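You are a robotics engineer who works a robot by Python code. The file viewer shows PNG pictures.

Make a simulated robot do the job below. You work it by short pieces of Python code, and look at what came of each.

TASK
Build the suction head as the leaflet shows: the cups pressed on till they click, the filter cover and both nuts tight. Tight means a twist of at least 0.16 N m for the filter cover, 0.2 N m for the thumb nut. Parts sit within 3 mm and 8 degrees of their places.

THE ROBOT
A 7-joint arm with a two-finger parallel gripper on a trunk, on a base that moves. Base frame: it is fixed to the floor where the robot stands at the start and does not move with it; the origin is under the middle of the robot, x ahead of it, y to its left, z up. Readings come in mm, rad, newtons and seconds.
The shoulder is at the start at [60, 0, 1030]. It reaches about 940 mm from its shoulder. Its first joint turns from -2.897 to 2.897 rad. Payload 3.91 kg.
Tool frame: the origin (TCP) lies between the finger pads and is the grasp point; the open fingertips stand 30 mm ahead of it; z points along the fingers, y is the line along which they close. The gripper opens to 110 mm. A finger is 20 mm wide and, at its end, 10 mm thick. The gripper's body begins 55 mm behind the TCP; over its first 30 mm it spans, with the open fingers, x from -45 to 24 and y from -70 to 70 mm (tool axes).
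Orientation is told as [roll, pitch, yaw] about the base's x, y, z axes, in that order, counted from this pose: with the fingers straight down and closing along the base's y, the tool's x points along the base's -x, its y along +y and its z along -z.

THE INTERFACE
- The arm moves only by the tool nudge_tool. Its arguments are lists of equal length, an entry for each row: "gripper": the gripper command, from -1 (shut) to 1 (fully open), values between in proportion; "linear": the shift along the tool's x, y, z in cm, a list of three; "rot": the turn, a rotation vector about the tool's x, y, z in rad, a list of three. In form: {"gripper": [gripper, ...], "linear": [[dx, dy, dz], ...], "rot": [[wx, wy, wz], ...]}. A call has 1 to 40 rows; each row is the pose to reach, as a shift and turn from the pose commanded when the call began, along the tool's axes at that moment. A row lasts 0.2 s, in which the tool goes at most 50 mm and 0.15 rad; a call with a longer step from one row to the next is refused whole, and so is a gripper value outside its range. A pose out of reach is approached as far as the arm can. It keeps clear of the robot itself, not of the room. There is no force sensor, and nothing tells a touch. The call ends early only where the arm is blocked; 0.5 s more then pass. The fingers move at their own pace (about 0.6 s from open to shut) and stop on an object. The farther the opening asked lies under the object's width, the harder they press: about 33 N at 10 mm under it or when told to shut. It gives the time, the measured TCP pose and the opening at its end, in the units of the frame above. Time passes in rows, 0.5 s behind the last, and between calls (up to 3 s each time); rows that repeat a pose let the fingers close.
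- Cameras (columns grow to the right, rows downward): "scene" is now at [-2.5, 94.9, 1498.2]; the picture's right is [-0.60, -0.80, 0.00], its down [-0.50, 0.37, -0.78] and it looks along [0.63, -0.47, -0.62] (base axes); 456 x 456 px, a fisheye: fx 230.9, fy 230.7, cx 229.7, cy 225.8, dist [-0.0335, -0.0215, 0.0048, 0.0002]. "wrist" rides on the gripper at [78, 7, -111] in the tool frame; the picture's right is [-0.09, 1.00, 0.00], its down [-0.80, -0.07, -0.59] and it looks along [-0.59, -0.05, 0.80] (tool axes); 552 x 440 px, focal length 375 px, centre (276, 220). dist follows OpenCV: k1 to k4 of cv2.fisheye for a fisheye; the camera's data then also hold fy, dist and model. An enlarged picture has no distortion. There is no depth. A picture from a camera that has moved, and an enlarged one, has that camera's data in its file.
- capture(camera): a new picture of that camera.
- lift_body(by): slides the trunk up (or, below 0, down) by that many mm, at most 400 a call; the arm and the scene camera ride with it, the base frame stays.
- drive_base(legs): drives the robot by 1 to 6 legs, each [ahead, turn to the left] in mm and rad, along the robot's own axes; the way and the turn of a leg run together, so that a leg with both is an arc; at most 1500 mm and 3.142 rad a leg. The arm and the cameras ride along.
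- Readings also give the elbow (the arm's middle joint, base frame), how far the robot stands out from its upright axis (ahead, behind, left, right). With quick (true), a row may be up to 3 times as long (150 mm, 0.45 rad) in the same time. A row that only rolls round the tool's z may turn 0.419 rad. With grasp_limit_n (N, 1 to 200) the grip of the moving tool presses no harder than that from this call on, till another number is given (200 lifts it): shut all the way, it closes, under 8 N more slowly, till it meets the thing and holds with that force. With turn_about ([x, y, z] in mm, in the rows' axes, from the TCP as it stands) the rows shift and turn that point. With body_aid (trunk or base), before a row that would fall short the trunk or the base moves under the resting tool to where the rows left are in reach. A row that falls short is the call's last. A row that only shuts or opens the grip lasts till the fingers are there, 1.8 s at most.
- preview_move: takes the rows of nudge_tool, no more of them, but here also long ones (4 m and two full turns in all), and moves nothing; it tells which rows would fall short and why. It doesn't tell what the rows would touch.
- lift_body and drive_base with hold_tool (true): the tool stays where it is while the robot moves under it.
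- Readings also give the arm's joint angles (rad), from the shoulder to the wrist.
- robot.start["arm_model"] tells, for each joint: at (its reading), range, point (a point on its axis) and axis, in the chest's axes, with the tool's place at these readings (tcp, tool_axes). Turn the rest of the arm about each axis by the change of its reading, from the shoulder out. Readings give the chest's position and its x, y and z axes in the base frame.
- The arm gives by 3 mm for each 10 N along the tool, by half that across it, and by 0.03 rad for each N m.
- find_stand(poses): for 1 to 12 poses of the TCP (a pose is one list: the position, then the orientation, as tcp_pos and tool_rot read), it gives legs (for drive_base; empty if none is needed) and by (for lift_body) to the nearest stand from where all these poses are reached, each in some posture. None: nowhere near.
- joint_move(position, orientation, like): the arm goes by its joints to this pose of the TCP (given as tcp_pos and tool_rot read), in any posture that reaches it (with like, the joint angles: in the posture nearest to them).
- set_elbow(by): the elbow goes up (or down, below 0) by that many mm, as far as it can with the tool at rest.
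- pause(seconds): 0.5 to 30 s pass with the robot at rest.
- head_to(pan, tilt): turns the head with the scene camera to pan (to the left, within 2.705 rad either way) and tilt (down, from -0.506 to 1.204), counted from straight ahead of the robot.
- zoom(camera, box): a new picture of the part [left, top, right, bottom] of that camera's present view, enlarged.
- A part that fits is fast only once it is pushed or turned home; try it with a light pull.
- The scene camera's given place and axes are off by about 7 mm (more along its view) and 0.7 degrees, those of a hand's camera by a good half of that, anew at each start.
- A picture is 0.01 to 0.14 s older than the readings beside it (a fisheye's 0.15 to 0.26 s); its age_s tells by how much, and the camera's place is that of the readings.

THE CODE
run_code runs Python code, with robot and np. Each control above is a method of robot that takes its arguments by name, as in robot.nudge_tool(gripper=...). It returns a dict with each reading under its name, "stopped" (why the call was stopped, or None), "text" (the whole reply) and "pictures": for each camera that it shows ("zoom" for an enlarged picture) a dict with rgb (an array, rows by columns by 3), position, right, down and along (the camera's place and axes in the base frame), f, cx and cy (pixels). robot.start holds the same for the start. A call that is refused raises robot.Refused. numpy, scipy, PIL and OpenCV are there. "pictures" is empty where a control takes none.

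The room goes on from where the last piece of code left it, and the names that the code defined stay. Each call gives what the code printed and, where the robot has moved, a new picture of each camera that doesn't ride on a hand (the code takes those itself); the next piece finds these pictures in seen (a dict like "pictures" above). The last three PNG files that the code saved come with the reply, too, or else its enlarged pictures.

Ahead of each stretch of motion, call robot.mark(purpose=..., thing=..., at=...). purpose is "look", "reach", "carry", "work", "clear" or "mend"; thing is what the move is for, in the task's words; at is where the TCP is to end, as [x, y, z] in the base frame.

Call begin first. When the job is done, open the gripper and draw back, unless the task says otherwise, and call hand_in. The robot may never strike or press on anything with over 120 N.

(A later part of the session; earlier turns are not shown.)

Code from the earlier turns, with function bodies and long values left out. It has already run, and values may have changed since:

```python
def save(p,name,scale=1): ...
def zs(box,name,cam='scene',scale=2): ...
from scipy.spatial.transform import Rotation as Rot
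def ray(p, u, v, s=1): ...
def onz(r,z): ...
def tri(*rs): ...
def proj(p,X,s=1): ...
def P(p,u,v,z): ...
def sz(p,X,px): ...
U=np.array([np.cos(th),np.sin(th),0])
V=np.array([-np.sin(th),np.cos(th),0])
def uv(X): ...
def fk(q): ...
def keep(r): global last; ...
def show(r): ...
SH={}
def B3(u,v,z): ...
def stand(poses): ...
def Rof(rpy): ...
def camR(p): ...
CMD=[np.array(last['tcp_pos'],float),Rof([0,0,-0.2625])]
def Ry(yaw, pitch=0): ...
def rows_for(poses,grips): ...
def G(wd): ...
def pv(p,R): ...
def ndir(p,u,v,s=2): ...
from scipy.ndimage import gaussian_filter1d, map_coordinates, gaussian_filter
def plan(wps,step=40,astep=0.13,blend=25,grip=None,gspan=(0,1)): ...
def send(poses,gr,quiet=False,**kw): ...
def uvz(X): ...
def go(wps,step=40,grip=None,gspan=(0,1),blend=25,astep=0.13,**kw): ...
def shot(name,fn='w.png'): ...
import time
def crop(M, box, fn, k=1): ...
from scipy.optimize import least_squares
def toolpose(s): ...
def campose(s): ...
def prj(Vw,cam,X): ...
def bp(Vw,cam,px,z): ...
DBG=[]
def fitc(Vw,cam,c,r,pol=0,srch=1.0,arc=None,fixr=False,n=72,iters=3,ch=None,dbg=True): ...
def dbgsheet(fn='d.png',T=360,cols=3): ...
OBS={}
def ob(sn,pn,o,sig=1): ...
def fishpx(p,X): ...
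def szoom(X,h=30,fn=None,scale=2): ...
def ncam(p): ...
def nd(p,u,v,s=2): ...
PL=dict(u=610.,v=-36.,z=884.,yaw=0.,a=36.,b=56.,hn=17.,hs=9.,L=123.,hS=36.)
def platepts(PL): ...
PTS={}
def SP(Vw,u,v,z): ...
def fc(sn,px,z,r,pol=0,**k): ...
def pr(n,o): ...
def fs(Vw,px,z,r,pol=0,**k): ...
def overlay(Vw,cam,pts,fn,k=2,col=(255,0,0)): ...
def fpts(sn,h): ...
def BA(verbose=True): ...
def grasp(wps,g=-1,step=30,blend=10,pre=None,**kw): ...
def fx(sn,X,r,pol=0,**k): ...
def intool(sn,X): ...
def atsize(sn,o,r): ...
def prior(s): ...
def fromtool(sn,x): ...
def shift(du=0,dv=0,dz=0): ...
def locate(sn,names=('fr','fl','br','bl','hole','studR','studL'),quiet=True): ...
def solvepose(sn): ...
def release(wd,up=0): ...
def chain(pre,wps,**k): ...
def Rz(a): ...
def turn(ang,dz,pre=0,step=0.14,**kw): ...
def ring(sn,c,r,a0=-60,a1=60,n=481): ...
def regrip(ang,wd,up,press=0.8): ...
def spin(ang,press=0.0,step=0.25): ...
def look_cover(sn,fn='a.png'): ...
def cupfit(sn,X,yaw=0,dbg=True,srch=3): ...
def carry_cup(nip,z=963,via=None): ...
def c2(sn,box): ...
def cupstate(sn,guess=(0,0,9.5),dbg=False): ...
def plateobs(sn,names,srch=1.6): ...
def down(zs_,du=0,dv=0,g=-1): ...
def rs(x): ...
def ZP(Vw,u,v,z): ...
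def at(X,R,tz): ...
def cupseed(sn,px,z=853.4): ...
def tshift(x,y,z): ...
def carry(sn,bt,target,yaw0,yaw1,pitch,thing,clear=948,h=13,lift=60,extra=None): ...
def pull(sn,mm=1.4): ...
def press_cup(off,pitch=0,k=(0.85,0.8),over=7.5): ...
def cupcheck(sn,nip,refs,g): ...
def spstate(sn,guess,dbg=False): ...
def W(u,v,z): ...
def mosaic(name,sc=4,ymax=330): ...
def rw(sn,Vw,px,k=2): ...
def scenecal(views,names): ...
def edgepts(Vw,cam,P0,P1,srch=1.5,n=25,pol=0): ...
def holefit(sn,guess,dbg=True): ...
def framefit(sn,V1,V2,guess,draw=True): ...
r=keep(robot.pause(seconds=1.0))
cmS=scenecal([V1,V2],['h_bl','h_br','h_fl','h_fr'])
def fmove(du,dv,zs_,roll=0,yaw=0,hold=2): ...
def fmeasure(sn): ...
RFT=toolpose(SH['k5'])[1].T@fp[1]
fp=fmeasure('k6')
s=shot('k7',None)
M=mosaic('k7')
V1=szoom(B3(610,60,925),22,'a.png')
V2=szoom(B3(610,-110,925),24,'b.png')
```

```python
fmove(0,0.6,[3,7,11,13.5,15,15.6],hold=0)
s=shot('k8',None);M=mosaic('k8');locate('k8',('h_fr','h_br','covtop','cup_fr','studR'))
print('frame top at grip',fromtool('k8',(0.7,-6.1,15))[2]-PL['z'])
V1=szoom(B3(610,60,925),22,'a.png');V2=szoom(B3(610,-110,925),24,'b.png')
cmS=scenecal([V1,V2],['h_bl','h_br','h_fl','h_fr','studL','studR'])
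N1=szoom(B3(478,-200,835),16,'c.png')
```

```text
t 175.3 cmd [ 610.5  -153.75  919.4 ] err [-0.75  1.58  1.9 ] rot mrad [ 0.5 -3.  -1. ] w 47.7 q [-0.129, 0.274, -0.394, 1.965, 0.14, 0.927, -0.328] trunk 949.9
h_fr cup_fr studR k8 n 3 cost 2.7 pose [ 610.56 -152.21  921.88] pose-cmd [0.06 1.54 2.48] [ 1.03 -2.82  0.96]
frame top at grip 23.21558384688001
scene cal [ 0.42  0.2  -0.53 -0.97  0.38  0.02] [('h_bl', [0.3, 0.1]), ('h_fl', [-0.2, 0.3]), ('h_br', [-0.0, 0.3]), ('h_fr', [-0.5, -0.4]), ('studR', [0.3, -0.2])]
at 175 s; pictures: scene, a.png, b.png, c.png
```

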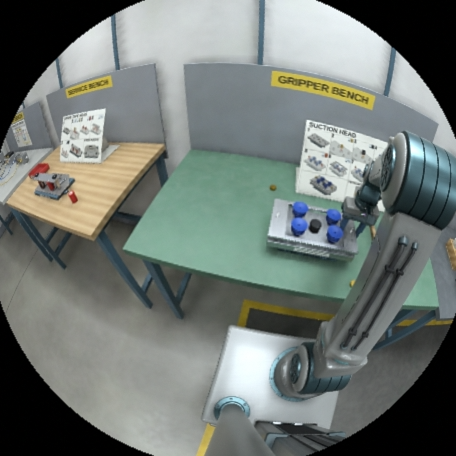

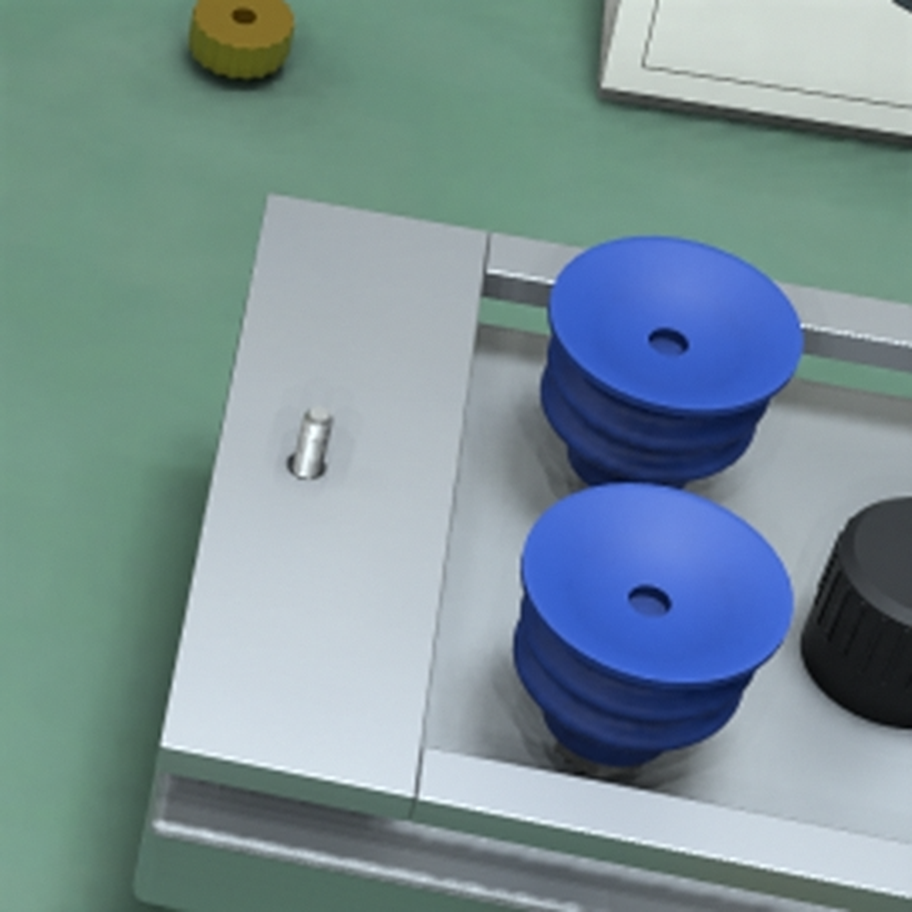

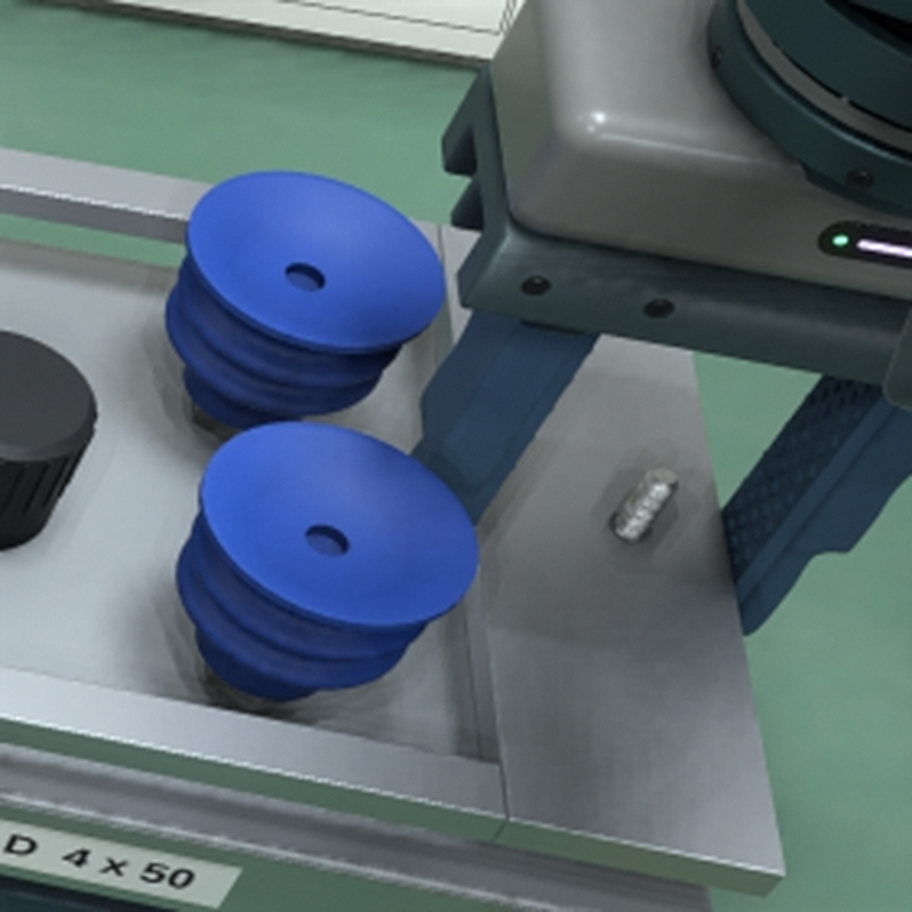

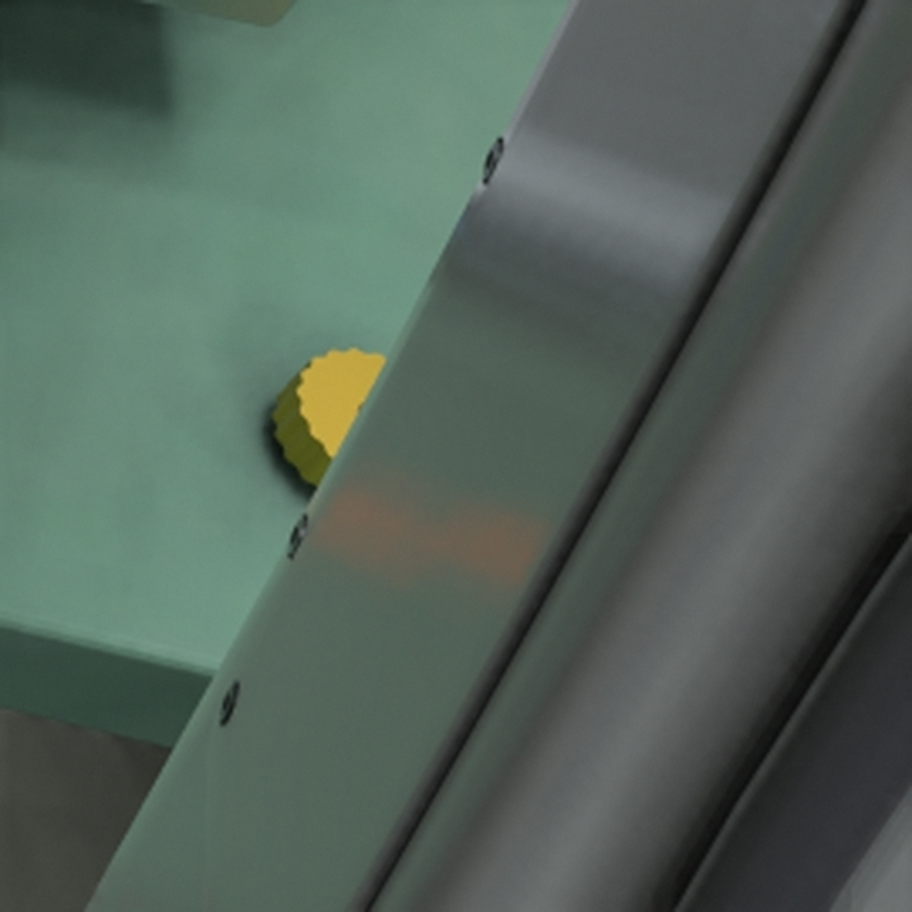

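```python
nf=uvz(bp(N1,cmS,[368/2,410/2],834.4)[0]);print(nf);PTS['nutF']=B3(*nf)
CMD[0]=CMD[0]+B3(0.3,1.3,1.0)
c=uvz(CMD[0]);RF=Ry(0,0)
robot.mark(purpose='reach',thing='thumb nut',at=list(B3(nf[0],nf[1],854)))
poses,gr=chain(release(56,up=0.8),[(B3(c[0],c[1],975),RF),(B3(c[0]-40,c[1]-12,980),RF),(B3(nf[0]+6,nf[1]+2,955),RF),(B3(nf[0],nf[1],920),RF),(B3(nf[0],nf[1],888),RF)],blend=14,grip=G(48),gspan=(.4,1))
poses+=[(B3(nf[0],nf[1],884),RF),(B3(nf[0],nf[1],883),RF)];gr+=gr[-1:]*2
t=robot.preview_move(**rows_for(poses,gr))['text'];print(len(poses),t)
send(poses,gr)
s=shot('n1');M=mosaic('n1')
h=pr('hole',fx('n1',PTS['nutF'],3.25,1,srch=2.5,dbg=False));print(intool('n1',h['c']))
crop(M,[450,220,660,400],'a.png',2)
Sz=szoom(B3(610,20,915),34,'b.png')
```

```text
[ 470.23 -194.05  834.4 ]
12 every row is in reach
t 178.9 cmd [ 470.23 -194.05  883.  ] err [ 0.39 -0.59 -1.4 ] rot mrad [-3.  2.  1.] w 47.7 q [-0.045, 0.058, -0.485, 2.381, 0.038, 0.712, -0.468] trunk 949.9
hole [ 469.   -195.77  834.4 ] d=6.68 med=0.02 inl=0.93
[ 1.76 -1.06 47.8 ]
at 179 s; pictures: scene, w.png, a.png, b.png
```

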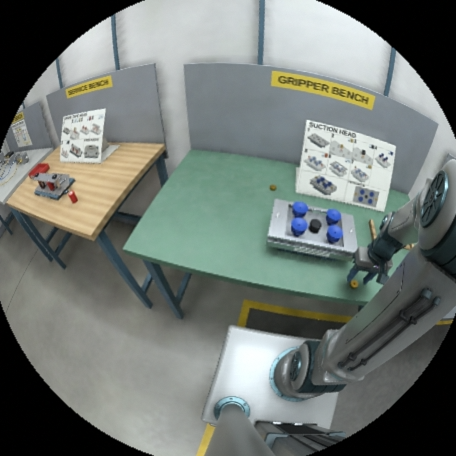

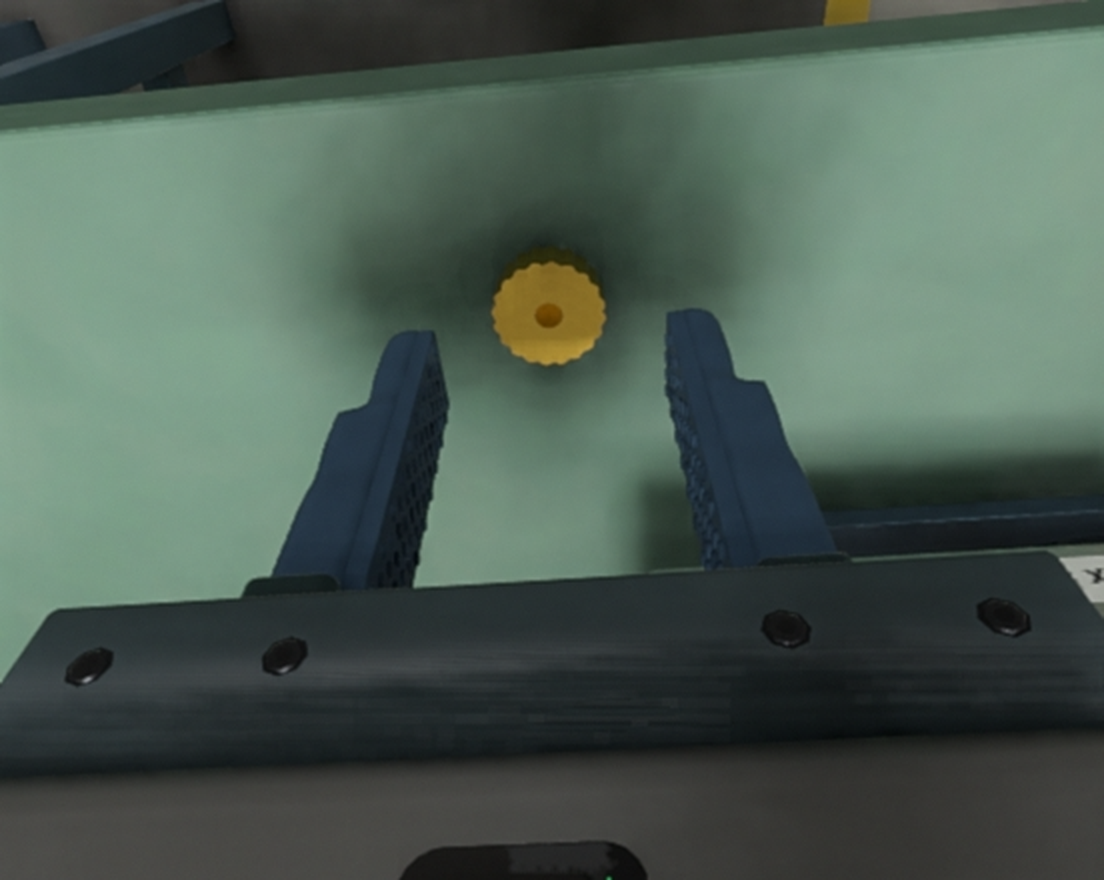

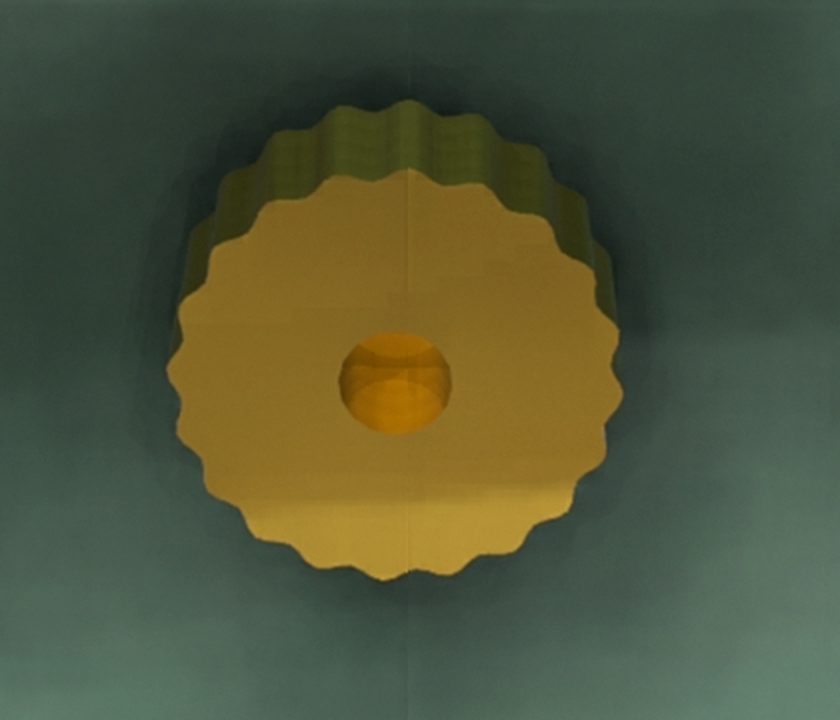

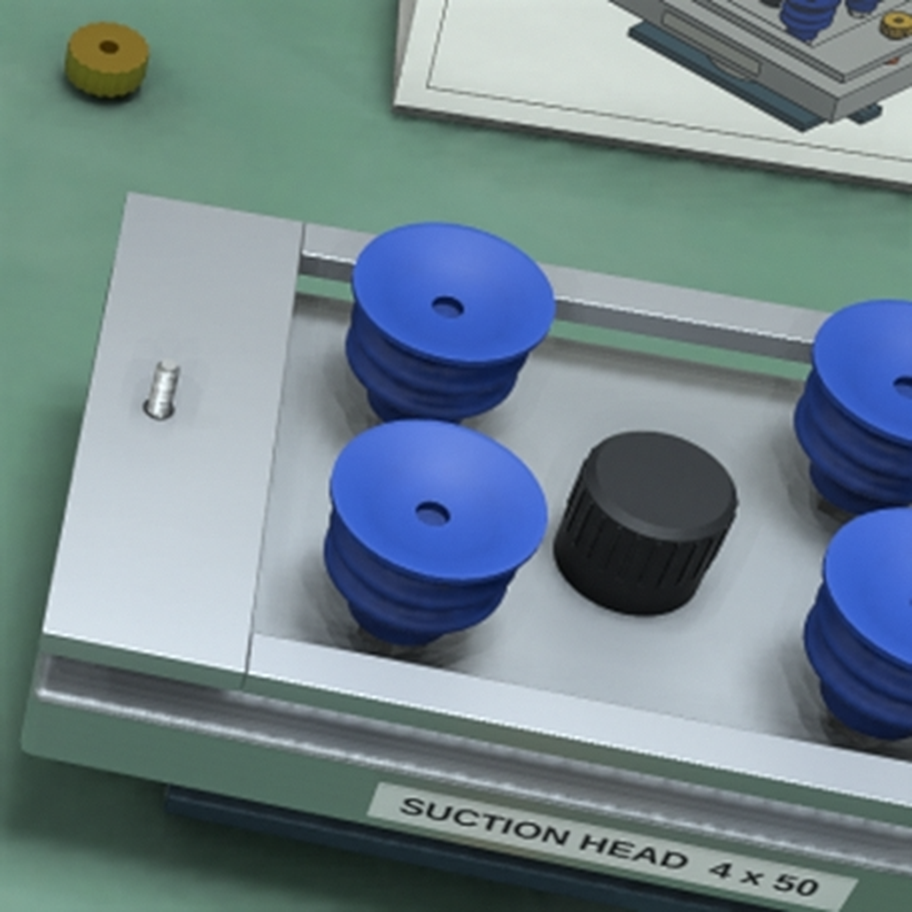

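```python
def knurl(sn,c,r0=13.1,arcs=None,srch=1.3,draw=False):
    s=SH[sn];Vw=s['M'];cam=campose(s);p,R=toolpose(s);yaw=np.arctan2(-R[1,0],-R[0,0])
    im=Vw['rgb'].astype(float);c=np.array(c,float)
    an=np.radians(np.concatenate([np.arange(a,b,1.5) for a,b in (arcs or [(-60,60),(120,240)])]))+yaw
    dr=np.c_[np.cos(an),np.sin(an),0*an];x=None
    for it in range(3):
        base=r0+0*an if x is None else x[2]+x[3]*np.cos(20*an)+x[4]*np.sin(20*an)
        ts=np.arange(-1,1,0.02)*(srch if it==0 else 0.5)
        X=c+dr[:,None,:]*(base[:,None]+ts)[:,:,None];px=prj(Vw,cam,X.reshape(-1,3))-.5
        prof=np.stack([map_coordinates(im[:,:,k],[px[:,1],px[:,0]],order=1) for k in range(3)],-1).reshape(len(an),len(ts),3)
        g=np.linalg.norm(gaussian_filter1d(prof,4,axis=1,order=1,mode='nearest'),axis=-1);i=g.argmax(1)
        E=c+dr*(base+ts[i])[:,None]
        def f(x):
            d=E[:,:2]-x[:2];a=np.arctan2(d[:,1],d[:,0]);return np.linalg.norm(d,axis=1)-x[2]-x[3]*np.cos(20*a)-x[4]*np.sin(20*a)
        o=least_squares(f,np.r_[c[:2],r0,0,0] if x is None else np.r_[c[:2],x[2:]],loss='cauchy',f_scale=.1 if it else .25);x=o.x;c[:2]=x[:2]
    q=(c-cam[0])@cam[1];ph=np.arctan2(x[4],x[3])/20
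    if draw: DBG.append((Vw,prj(Vw,cam,E),prj(Vw,cam,c+dr*(x[2]+x[3]*np.cos(20*an)+x[4]*np.sin(20*an))[:,None]),prj(Vw,cam,c)[0]))
    P20=2*np.pi/20
    return dict(c=c,r=x[2],amp=np.hypot(x[3],x[4]),d=q[:2]/q[2],size=x[2]/q[2],med=np.median(abs(o.fun)),inl=np.mean(abs(o.fun)<.15),ph=ph%P20,rel=(ph-yaw)%P20)
k=knurl('n1',h['c'],arcs=[(0,360)],draw=True);pr('nut',k);print(k['amp'],k['ph'],k['rel'],intool('n1',k['c']))
k2=knurl('n1',h['c']);pr('nut',k2)
NR=k['r']
ct=intool('n1',k['c']);R=CMD[1].copy()
grasp([(tshift(ct[0]*.85,ct[1]*.9,11),R),(tshift(ct[0]*.85,ct[1]*.9,ct[2]-19.5),R)],step=18,blend=5)
s=shot('n2');M=mosaic('n2')
def nutstate(sn,guess,draw=False):
    k=knurl(sn,fromtool(sn,guess),NR,draw=draw);X=atsize(sn,k,NR);t=intool(sn,X)
    print(sn,'top',uvz(X),'tool',t,'at guess z',intool(sn,k['c']),'inl %.2f amp %.2f phase world %.3f in hand %.3f'%(k['inl'],k['amp'],k['ph'],k['rel']));SH[sn]['nut']=(X,t,k);return X,t
X,t=nutstate('n2',(0,0,19.5),True);dbgsheet(T=500)
```

```text
nut [ 469.01 -195.77  834.4 ] d=26.24 med=0.02 inl=1.00
0.3591235895838271 0.2130800098538313 0.16341678051528707 [ 1.75 -1.06 47.8 ]
nut [ 469.01 -195.77  834.4 ] d=26.24 med=0.01 inl=1.00
t 180.8 cmd [ 468.75 -195.    854.7 ] err [ 0.24 -0.49 -1.  ] rot mrad [-3.  2.  1.] w 24.9 q [-0.021, 0.131, -0.48, 2.412, 0.101, 0.618, -0.534] trunk 949.9
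n2 top [ 468.23 -195.65  835.02] tool [ 1.16 -0.06 19.53] at guess z [ 1.18 -0.06 19.5 ] inl 1.00 amp 0.36 phase world 0.205 in hand 0.155
at 181 s; pictures: scene, w.png, d.png
```

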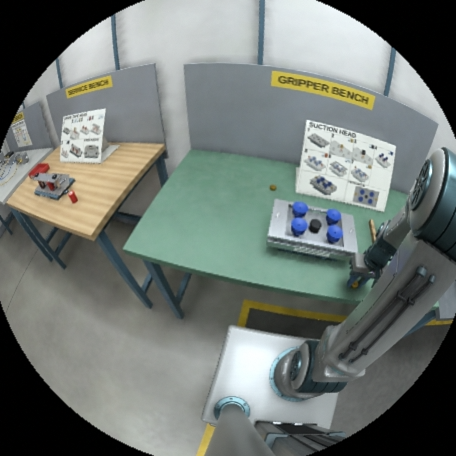

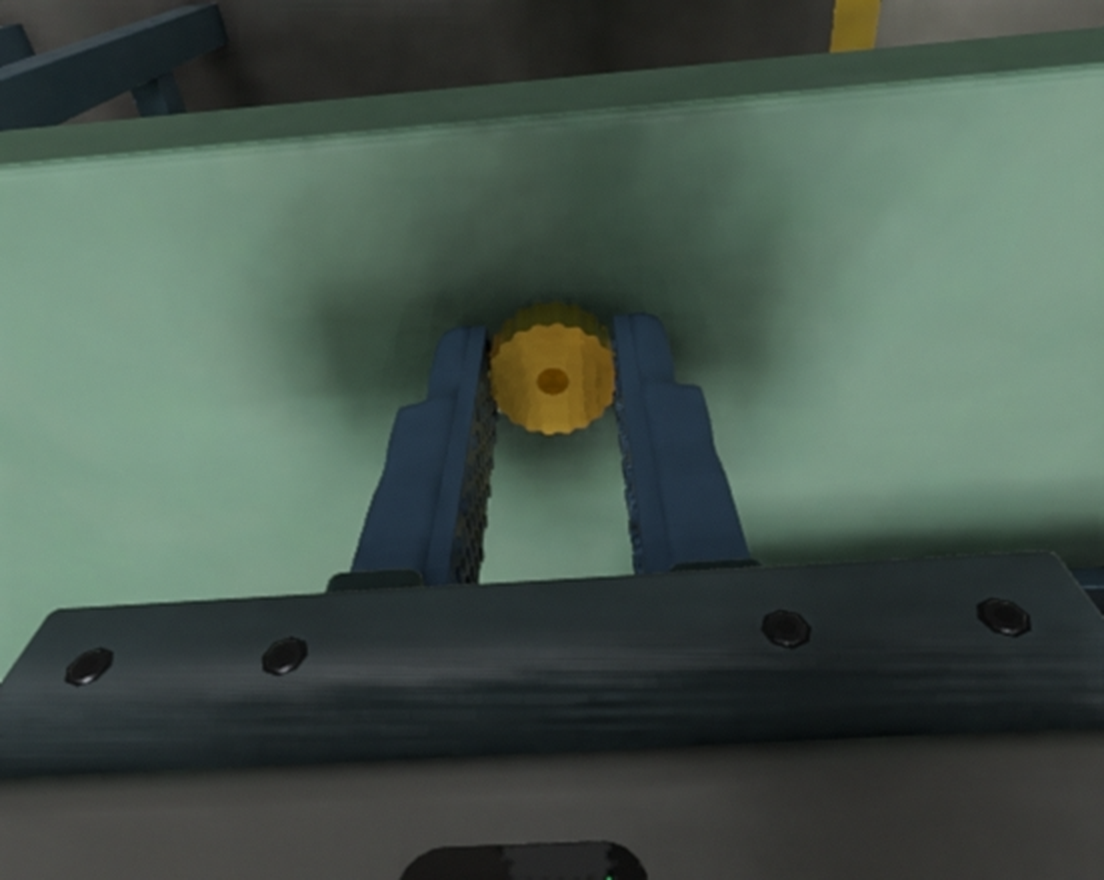

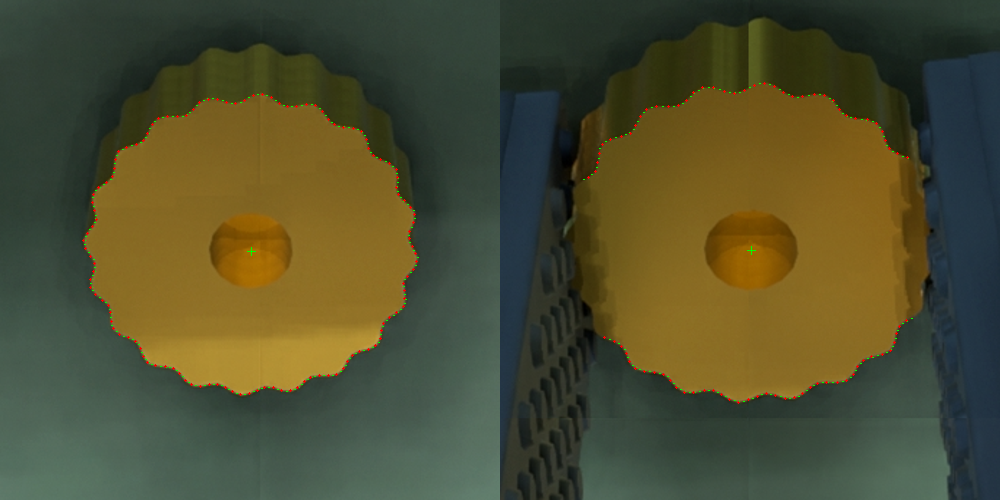

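```python
ALLOBS=dict(OBS);keepS={'S','p1','f1','f2','f3','f4','c1','c3','c4','a3','a4','b3','d3','e3','e4','g3','g4','g6','h3','h4','h5','k5','k8'}
OBS.clear();OBS.update({k:v for k,v in ALLOBS.items() if k[0] in keepS and not k[1].startswith('cup_') and not k[1].startswith('base')})
sv={k:PTS[k].copy() for k in PTS}
t0=time.time();BA();print(time.time()-t0)
for n in ['bl','br','fl','fr']: print(n,uvz(PTS['h_'+n]-PTS[n]))
for n in 'LR': PTS['base'+n]=PTS['stud'+n]*[1,1,0]+[0,0,PL['z']-0.15]
X,t=nutstate('n2',(1.16,0,19.5))
NT=t.copy()
def nutcarry(stud,yaw1,h=6,lift=112,vias=None):
    bt=NT+[0,0,15.2];b0=uvz(CMD[0]+CMD[1]@bt);n=uvz(PTS[stud]);d=(n-b0)[:2];Ld=np.linalg.norm(d);d/=Ld
    def W(u,v,z,f): R=Ry(yaw1*f);return (B3(u,v,z)-R@bt,R)
    wps=[W(b0[0],b0[1],b0[2]+25,0.02)]+vias(W,b0,n,d)+[W(n[0],n[1],n[2]+h+12,.97),W(n[0],n[1],n[2]+h+4,1)]
    poses,gr=plan(wps,blend=18,astep=0.14);poses+=[W(n[0],n[1],n[2]+h+1,1),W(n[0],n[1],n[2]+h,1),W(n[0],n[1],n[2]+h,1)];gr+=[-1]*3
    t=robot.preview_move(**rows_for(poses,gr))['text']
    if t!='every row is in reach': print(t);return None
    robot.mark(purpose='carry',thing='thumb nut',at=list(W(n[0],n[1],912,1)[0]))
    return send(poses,gr)
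r=nutcarry('studR',2.45,vias=lambda W,b0,n,d:[W(b0[0]+10,b0[1]+2,940,.35),W(n[0]-30*d[0],n[1]-30*d[1],955,.8)])
s=shot('n3');M=mosaic('n3');locate('n3',('h_fr','h_br','h_fl','h_bl','covtop'))
X,t=nutstate('n3',NT);print('bottom - stud',uvz(X-[0,0,15.2]-PTS['studR']))
Sz=szoom(PTS['studR'],16,'b.png')
```

```text
cost 25.3 HE [  83.75    7.8  -111.97] [ 3.71 -3.47  0.32] sd [0.23 0.15 0.53 0.58 0.89 0.99] SC [-12.44   6.28   7.77  -1.08   2.41  -0.16] fg [ 9.65  0.87 29.77]
{'u': (610.37, 0.22), 'v': (-36.16, 0.15), 'z': (883.97, 0.54), 'yaw': (-0.0, 0.0), 'a': (35.99, 0.03), 'b': (55.99, 0.05), 'hn': (17.9, 0.11), 'hs': (9.78, 0.17), 'L': (121.95, 0.11), 'hS': (39.8, 0.13)}
nutB [842.9  117.8  834.69] [0.43 0.35 0.78]
filt [906.03 222.77 845.3 ] [0.75 0.37 1.33]
cupL [878.82 306.72 859.45] [0.48 0.37 0.73]
covb [920.33 123.44 820.07] [0.54 0.47 0.98]
filtb [906.75 222.81 820.68] [0.71 0.37 1.34]
covtop [610.4  -36.14 915.21] [0.24 0.28 0.67]
h_br [646.25 -92.18 925.92] [0.26 0.2  0.55]
h_fr [574.27 -92.2  926.04] [0.23 0.2  0.54]
h_fl [574.36  19.69 925.91] [0.31 0.53 0.69]
7.417391538619995
bl [ 0.33 -0.19 23.43]
br [-0.11 -0.04 24.05]
fl [-0.02 -0.15 24.04]
fr [-0.11 -0.05 24.17]
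n2 top [ 468.16 -195.64  835.23] tool [ 1.24 -0.06 19.31] at guess z [ 1.12 -0.07 19.5 ] inl 1.00 amp 0.36 phase world 0.205 in hand 0.155
t 185.4 cmd [ 609.37 -157.36  964.29] err [-0.83 -1.04  0.61] rot mrad [-2.  -0.9 -3. ] w 24.9 q [-0.12, 0.216, -0.389, 1.899, 0.093, 1.042, -2.749] trunk 949.4
h_br covtop n3 n 2 cost 1.1 pose [ 608.97 -158.16  965.14] pose-cmd [-0.4  -0.8   0.85] [-2.98 -0.08 -3.53]
n3 top [ 609.71 -158.73  945.27] tool [ 0.89 -0.09 19.87] at guess z [ 1.24 -0.05 19.31] inl 0.97 amp 0.36 phase world 0.135 in hand 0.154
bottom - stud [-0.65 -0.62  6.29]
at 185 s; pictures: scene, w.png, b.png
```

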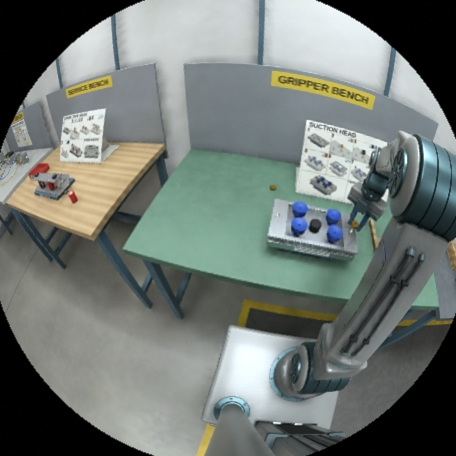

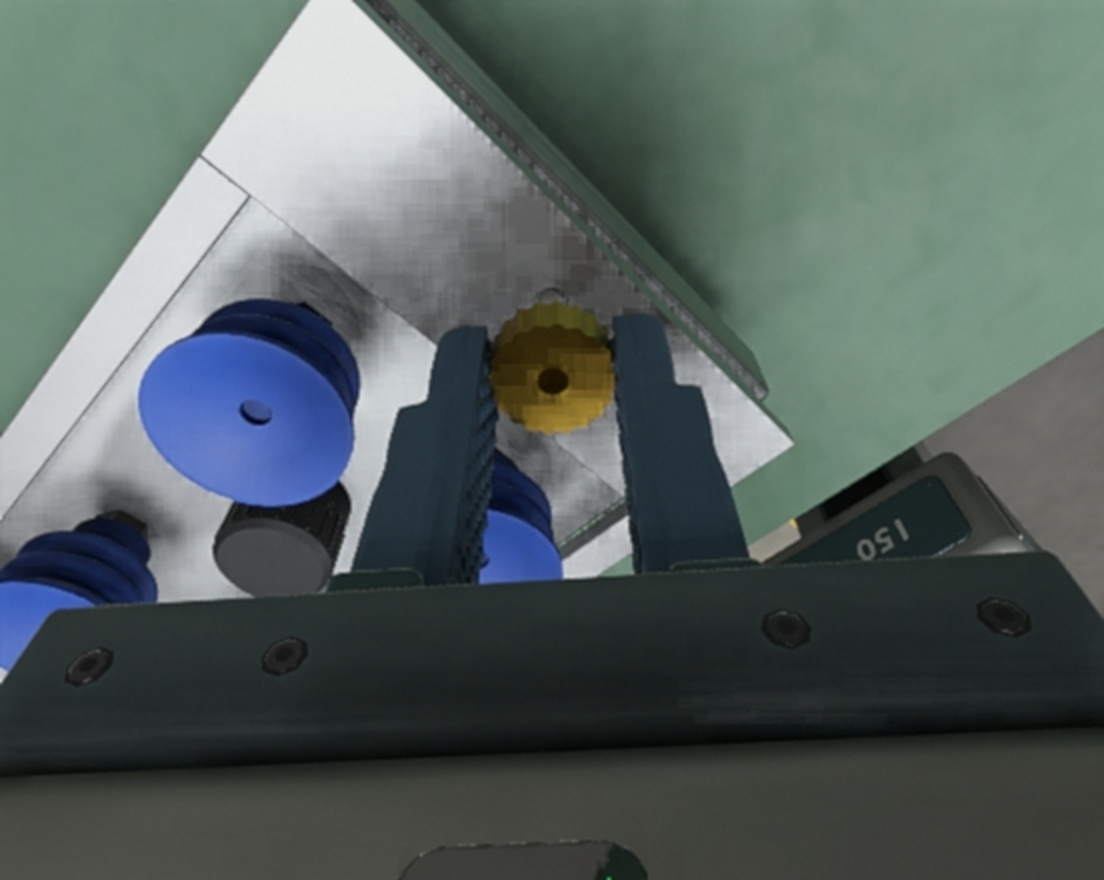

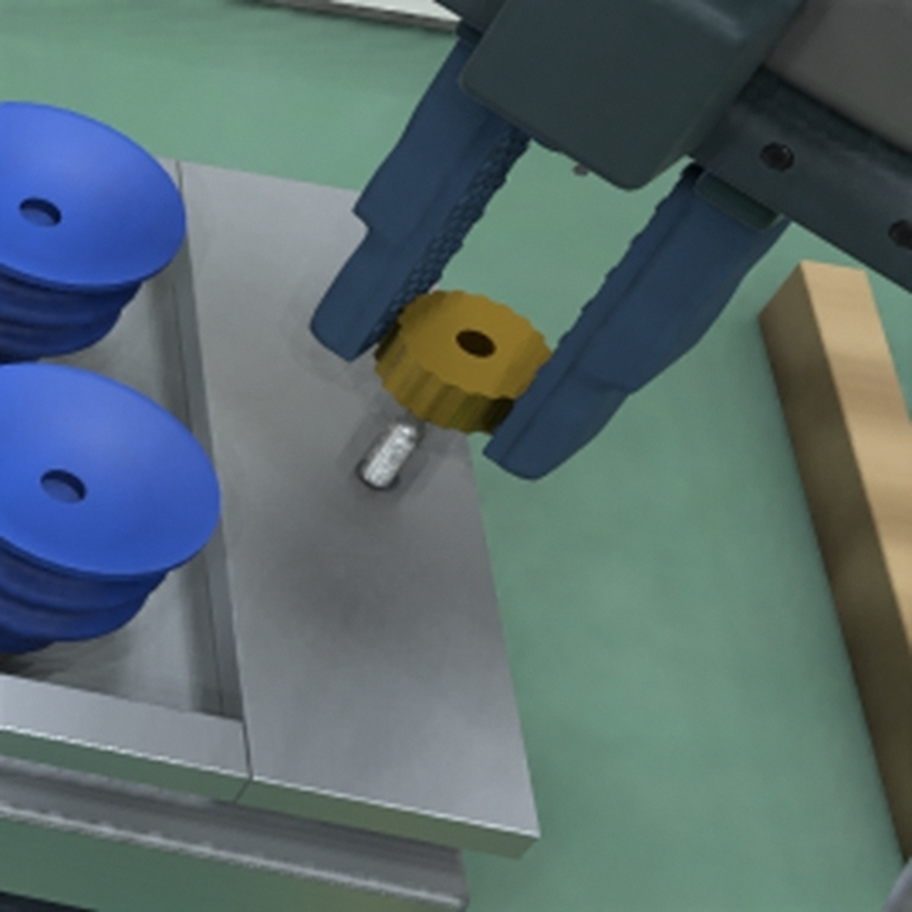

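```python
PTS['h_bl']=PTS['bl']*[1,1,0]+B3(-.08,-.05,925.95)
for n in ['bl','br','fl','fr']: PTS['cup_'+n]=PTS['h_'+n]+[0,0,5.93]
Vs=[szoom(B3(610,50,915),20),szoom(B3(610,-120,915),20)];cmS=scenecal(Vs,['h_bl','h_br','h_fl','h_fr','studL'])
Xt=fromtool('n3',(1.1,-.07,19.55));o=fitc(Sz,cmS,Xt,3.3,1,srch=1.5,dbg=False);print('wrist',uvz(Xt-PTS['studR']),'scene',uvz(o['c']-PTS['studR']),o['r'])
off=uvz((Xt+o['c'])/2-PTS['studR'])
down([2,4.5,6.5,8.5,10.5,12,12],-off[0]*.85,-off[1]*.85)
def nutlook(sn,stud,guess,fn='a.png'):
    s=shot(sn,None);M=mosaic(sn);locate(sn,('h_fr','h_br','h_fl','h_bl','covtop','studL','studR'))
    X,t=nutstate(sn,guess);print('   top - stud tip',uvz(SH[sn]['nut'][2]['c']-PTS[stud]),'nut bottom over frame',round(SH[sn]['nut'][2]['c'][2]-15.2-(PL['z']+23.85),2))
    crop(M,[420,250,690,480],fn,1.5)
nutlook('n4','studR',(1.1,-.07,19.55))
```

```text
scene cal [-0.22  0.06  0.66  0.03  0.44  0.03] [('h_bl', [0.0, 0.3]), ('h_fl', [0.2, 0.1]), ('studL', [-0.3, -0.3]), ('h_br', [0.0, 0.2]), ('h_fr', [0.1, -0.3])]
wrist [-0.5  -0.77 21.81] scene [-0.15 -1.08 21.81] 3.2620629261907754
t 186.9 cmd [ 609.65 -156.58  952.29] err [-0.11  0.62  0.51] rot mrad [-2.  -0.9 -3. ] w 24.9 q [-0.117, 0.232, -0.384, 1.916, 0.099, 1.012, -2.752] trunk 949.4
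h_br n4 n 1 cost 0.4 pose [ 609.95 -156.97  952.84] pose-cmd [ 0.31 -0.4   0.55] [-2.61 -0.2  -2.5 ]
n4 top [ 610.74 -157.58  933.09] tool [ 0.96 -0.08 19.75] at guess z [ 1.09 -0.06 19.55] inl 0.94 amp 0.36 phase world 0.136 in hand 0.154
   top - stud tip [0.47 0.44 9.52] nut bottom over frame 10.27
at 187 s; pictures: scene, a.png
```

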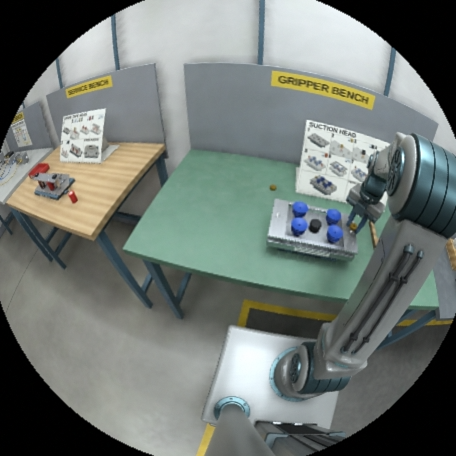

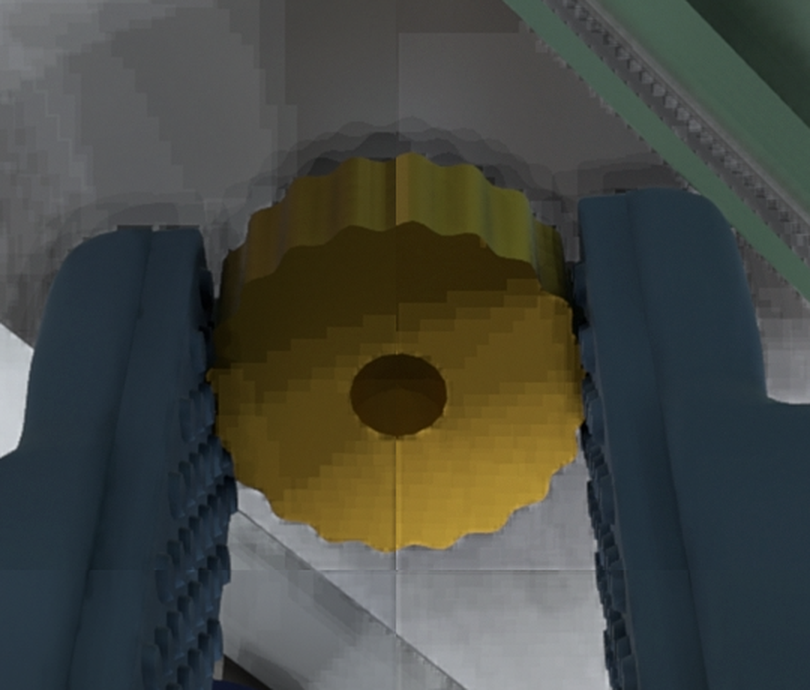

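```python
down([2,4,6,7,7],-0.35,-0.3)
nutlook('n5','studR',(1.1,-.07,19.55))
```

```text
t 188.0 cmd [ 609.3  -156.88  945.29] err [-0.33 -0.06  0.81] rot mrad [-2.6 -3.1 -3. ] w 24.9 q [-0.113, 0.237, -0.382, 1.93, 0.103, 0.991, -2.756] trunk 949.4
h_br n5 n 1 cost 0.1 pose [ 609.19 -157.11  946.05] pose-cmd [-0.11 -0.23  0.76] [-3.51 -1.97 -2.84]
n5 top [ 610.01 -157.69  925.84] tool [ 0.92 -0.11 20.21] at guess z [ 1.34 -0.07 19.55] inl 0.96 amp 0.35 phase world 0.111 in hand 0.129
   top - stud tip [-0.06  0.13  2.73] nut bottom over frame 3.48
at 188 s; pictures: scene, a.png
```

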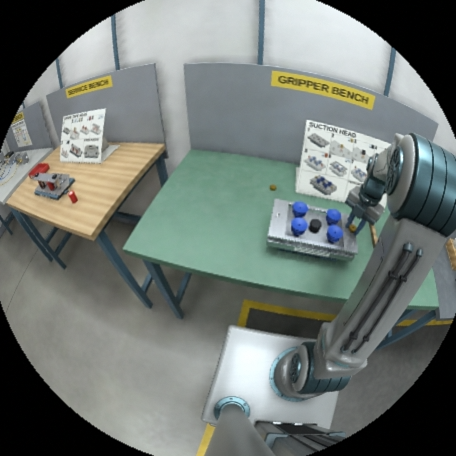

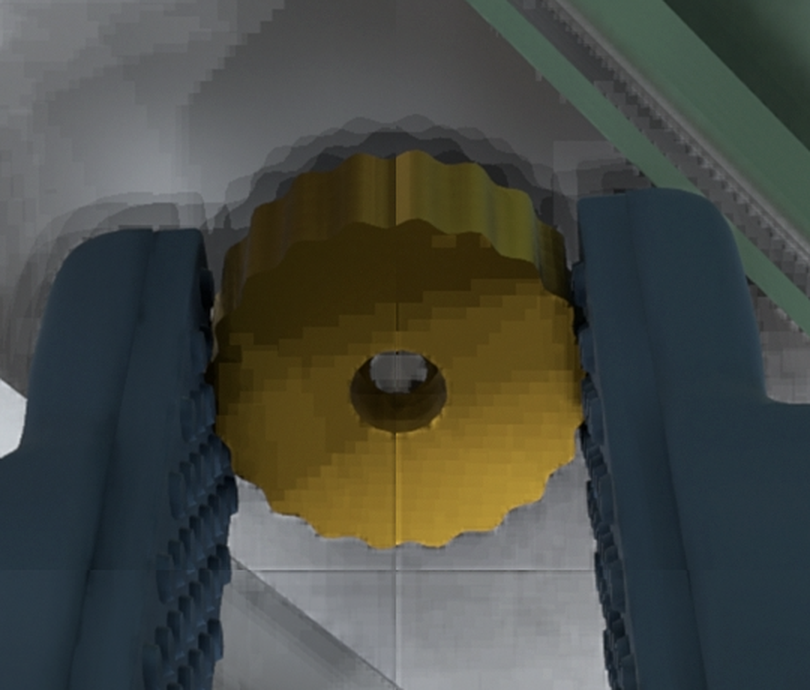

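```python
def spin_about(ang,ax,press=0.0,step=0.25,**kw):
    R=CMD[1].copy();n=int(np.ceil(ang/step));ax=np.array([ax[0],ax[1],0.])
    angs=([0.] if press else [])+[ang*(i+1)/n for i in range(n)]
    r=keep(robot.nudge_tool(gripper=[-1.]*len(angs),linear=[[0.,0.,press/10]]*len(angs),rot=[[0.,0.,float(a)] for a in angs],turn_about=[float(x) for x in ax],**kw))
    Rn=R@Rz(ang)
    if r['stopped']: print('STOPPED',r['stopped']);CMD[0]=np.array(r['tcp_pos'],float);CMD[1]=Rof(r['tool_rot'])
    else: CMD[0]=CMD[0]+R@(ax+[0,0,press])-Rn@ax;CMD[1]=Rn
    print('t',r['time'],'cmd',uvz(CMD[0]),'err',uvz(r['tcp_pos']-CMD[0]),'rot',np.round(uvz(Rot.from_matrix(Rof(r['tool_rot'])@CMD[1].T).as_rotvec())*1000,1),'w',r['gripper_width'],'q7',r['joint angles'][6])
    return r
robot.mark(purpose='work',thing='thumb nut',at=list(shift(0,0,-3)))
try: spin_about(2.8,(1.1,-.1),press=1.8)
except robot.Refused as e:
    print(e);spin_about(2.8,(1.1,-.1),press=1.8,step=0.145)
nutlook('n6','studR',(1.1,-.07,19.9))
```

```text
t 191.0 cmd [ 611.28 -157.79  943.49] err [ 0.15 -0.55  2.31] rot [-2.2 -0.3  4. ] w 25.2 q7 -0.131
h_fr h_br studR n6 n 3 cost 1.9 pose [ 611.47 -158.4   945.77] pose-cmd [ 0.19 -0.61  2.29] [-2.07 -0.54  5.7 ]
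n6 top [ 610.47 -158.19  925.88] tool [ 1.04 -0.1  19.89] at guess z [ 1.03 -0.1  19.9 ] inl 0.98 amp 0.36 phase world 0.140 in hand 0.122
   top - stud tip [ 0.11 -0.08  2.1 ] nut bottom over frame 2.85
at 191 s; pictures: scene, a.png
```

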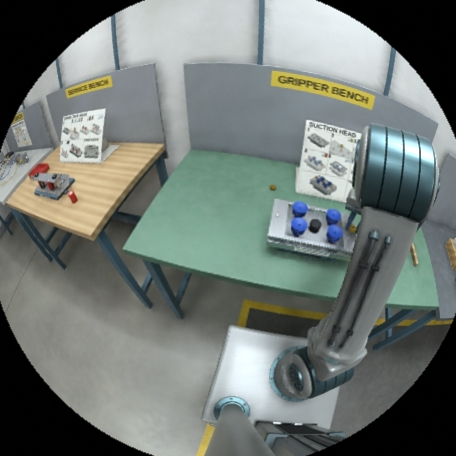

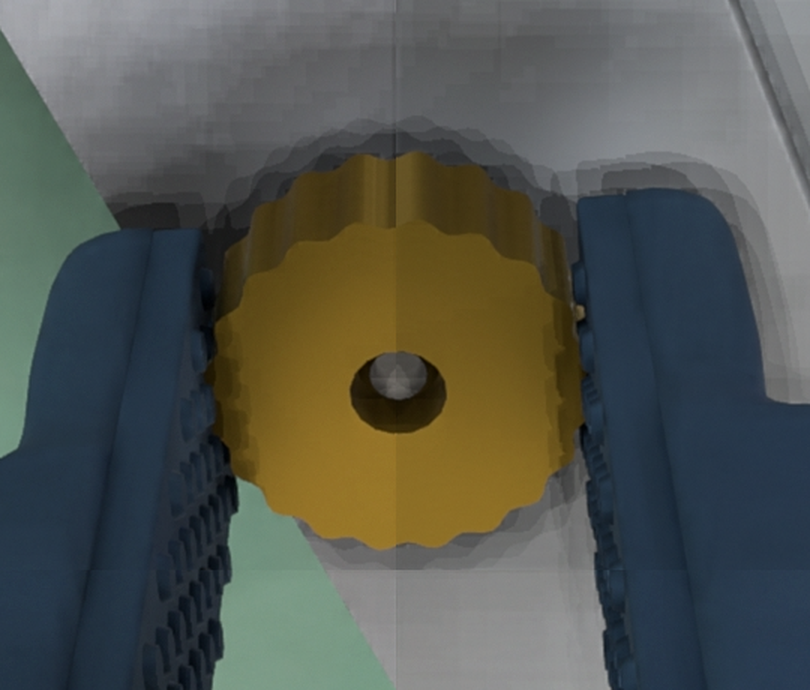

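```python
spin_about(3.0,(1.05,-.1))
nutlook('n7','studR',(1.05,-.1,19.9))
```

```text
t 193.7 cmd [ 609.21 -157.4   943.49] err [ 0.49 -0.69  2.21] rot [-4.7 -3.1 -3.2] w 25.2 q7 2.375
h_fr h_br studR n7 n 3 cost 6.0 pose [ 609.   -157.86  945.32] pose-cmd [-0.21 -0.46  1.83] [-2.97 -3.    0.23]
n7 top [ 610.04 -158.03  925.33] tool [ 0.98 -0.09 20.  ] at guess z [ 1.05 -0.09 19.9 ] inl 0.88 amp 0.36 phase world 0.269 in hand 0.115
   top - stud tip [-0.26  0.06  1.65] nut bottom over frame 2.4
at 194 s; pictures: scene, a.png
```

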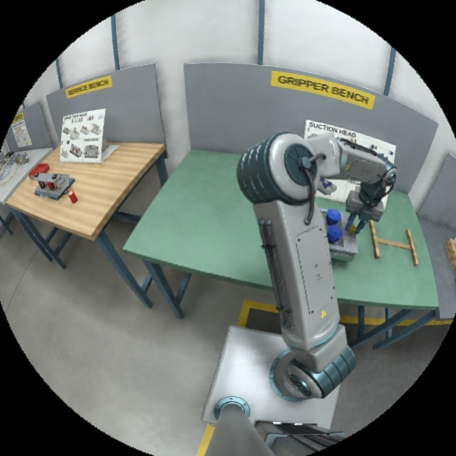

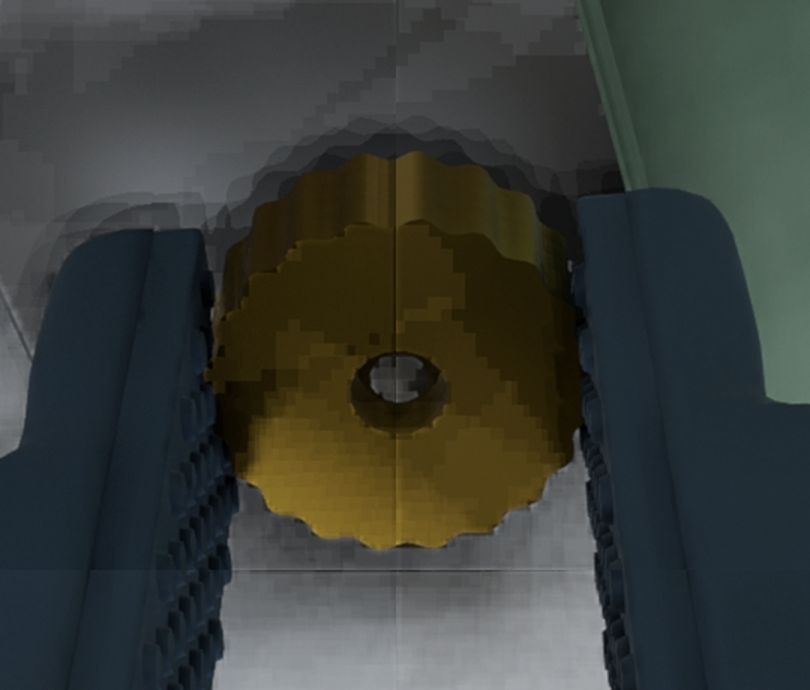

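```python
def regrip2(ang,wd,newp):
    R=CMD[1].copy();p1=CMD[0].copy();p1[2]=newp[2];n=int(np.ceil((ang-.1)/0.41))
    poses=[(p1,R),(p1,R),(newp,Rz(.1)@R)];gr=[-1,G(wd),G(wd)]
    poses+=[(newp,Rz(.1+(ang-.1)*(i+1)/n)@R) for i in range(n)];gr+=[G(wd)]*n
    poses+=[poses[-1],poses[-1]];gr+=[G(wd),-1]
    return send(poses,gr)
sR=uvz(PTS['studR'])
regrip2(5.15,36,B3(sR[0],sR[1]+.5,944.8))
nutlook('n8','studR',(0,0,20),'a.png')
spin(5.65,press=1.0,step=0.3)
nutlook('n9','studR',(0,0,20),'b.png')
```

```text
t 198.3 cmd [ 610.36 -157.61  944.8 ] err [-0.46  0.3   1.5 ] rot mrad [ 5.6 -1.8  4. ] w 25.3 q [-0.197, 0.253, -0.485, 1.927, 0.145, 0.993, -2.155] trunk 949.6
studR n8 n 1 cost 0.8 pose [ 610.14 -157.83  945.5 ] pose-cmd [-0.22 -0.23  0.7 ] [ 4.87 -2.02  4.92]
n8 top [ 610.34 -157.92  925.39] tool [ 0.22 -0.11 20.11] at guess z [ 0.29 -0.1  20.  ] inl 0.88 amp 0.36 phase world 0.263 in hand 0.295
   top - stud tip [-0.01  0.11  1.72] nut bottom over frame 2.47
t 202.8 cmd [ 610.36 -157.61  943.8 ] err [-1.06 -0.17  0.4 ] rot mrad [-0.9 -7.2 -3.2] w 25.3 q [-0.838, 0.883, -1.62, 1.932, 0.908, 1.377, 2.812] trunk 949.5
h_br studR n9 n 2 cost 0.5 pose [ 609.72 -157.68  944.36] pose-cmd [-0.64 -0.08  0.56] [-2.59 -5.38 -2.25]
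n9 top [ 610.01 -157.74  924.02] tool [ 0.14 -0.12 20.34] at guess z [ 0.35 -0.1  20.  ] inl 0.95 amp 0.37 phase world 0.248 in hand 0.283
   top - stud tip [-0.21  0.22  0.58] nut bottom over frame 1.33
at 203 s; pictures: scene, a.png, b.png
```

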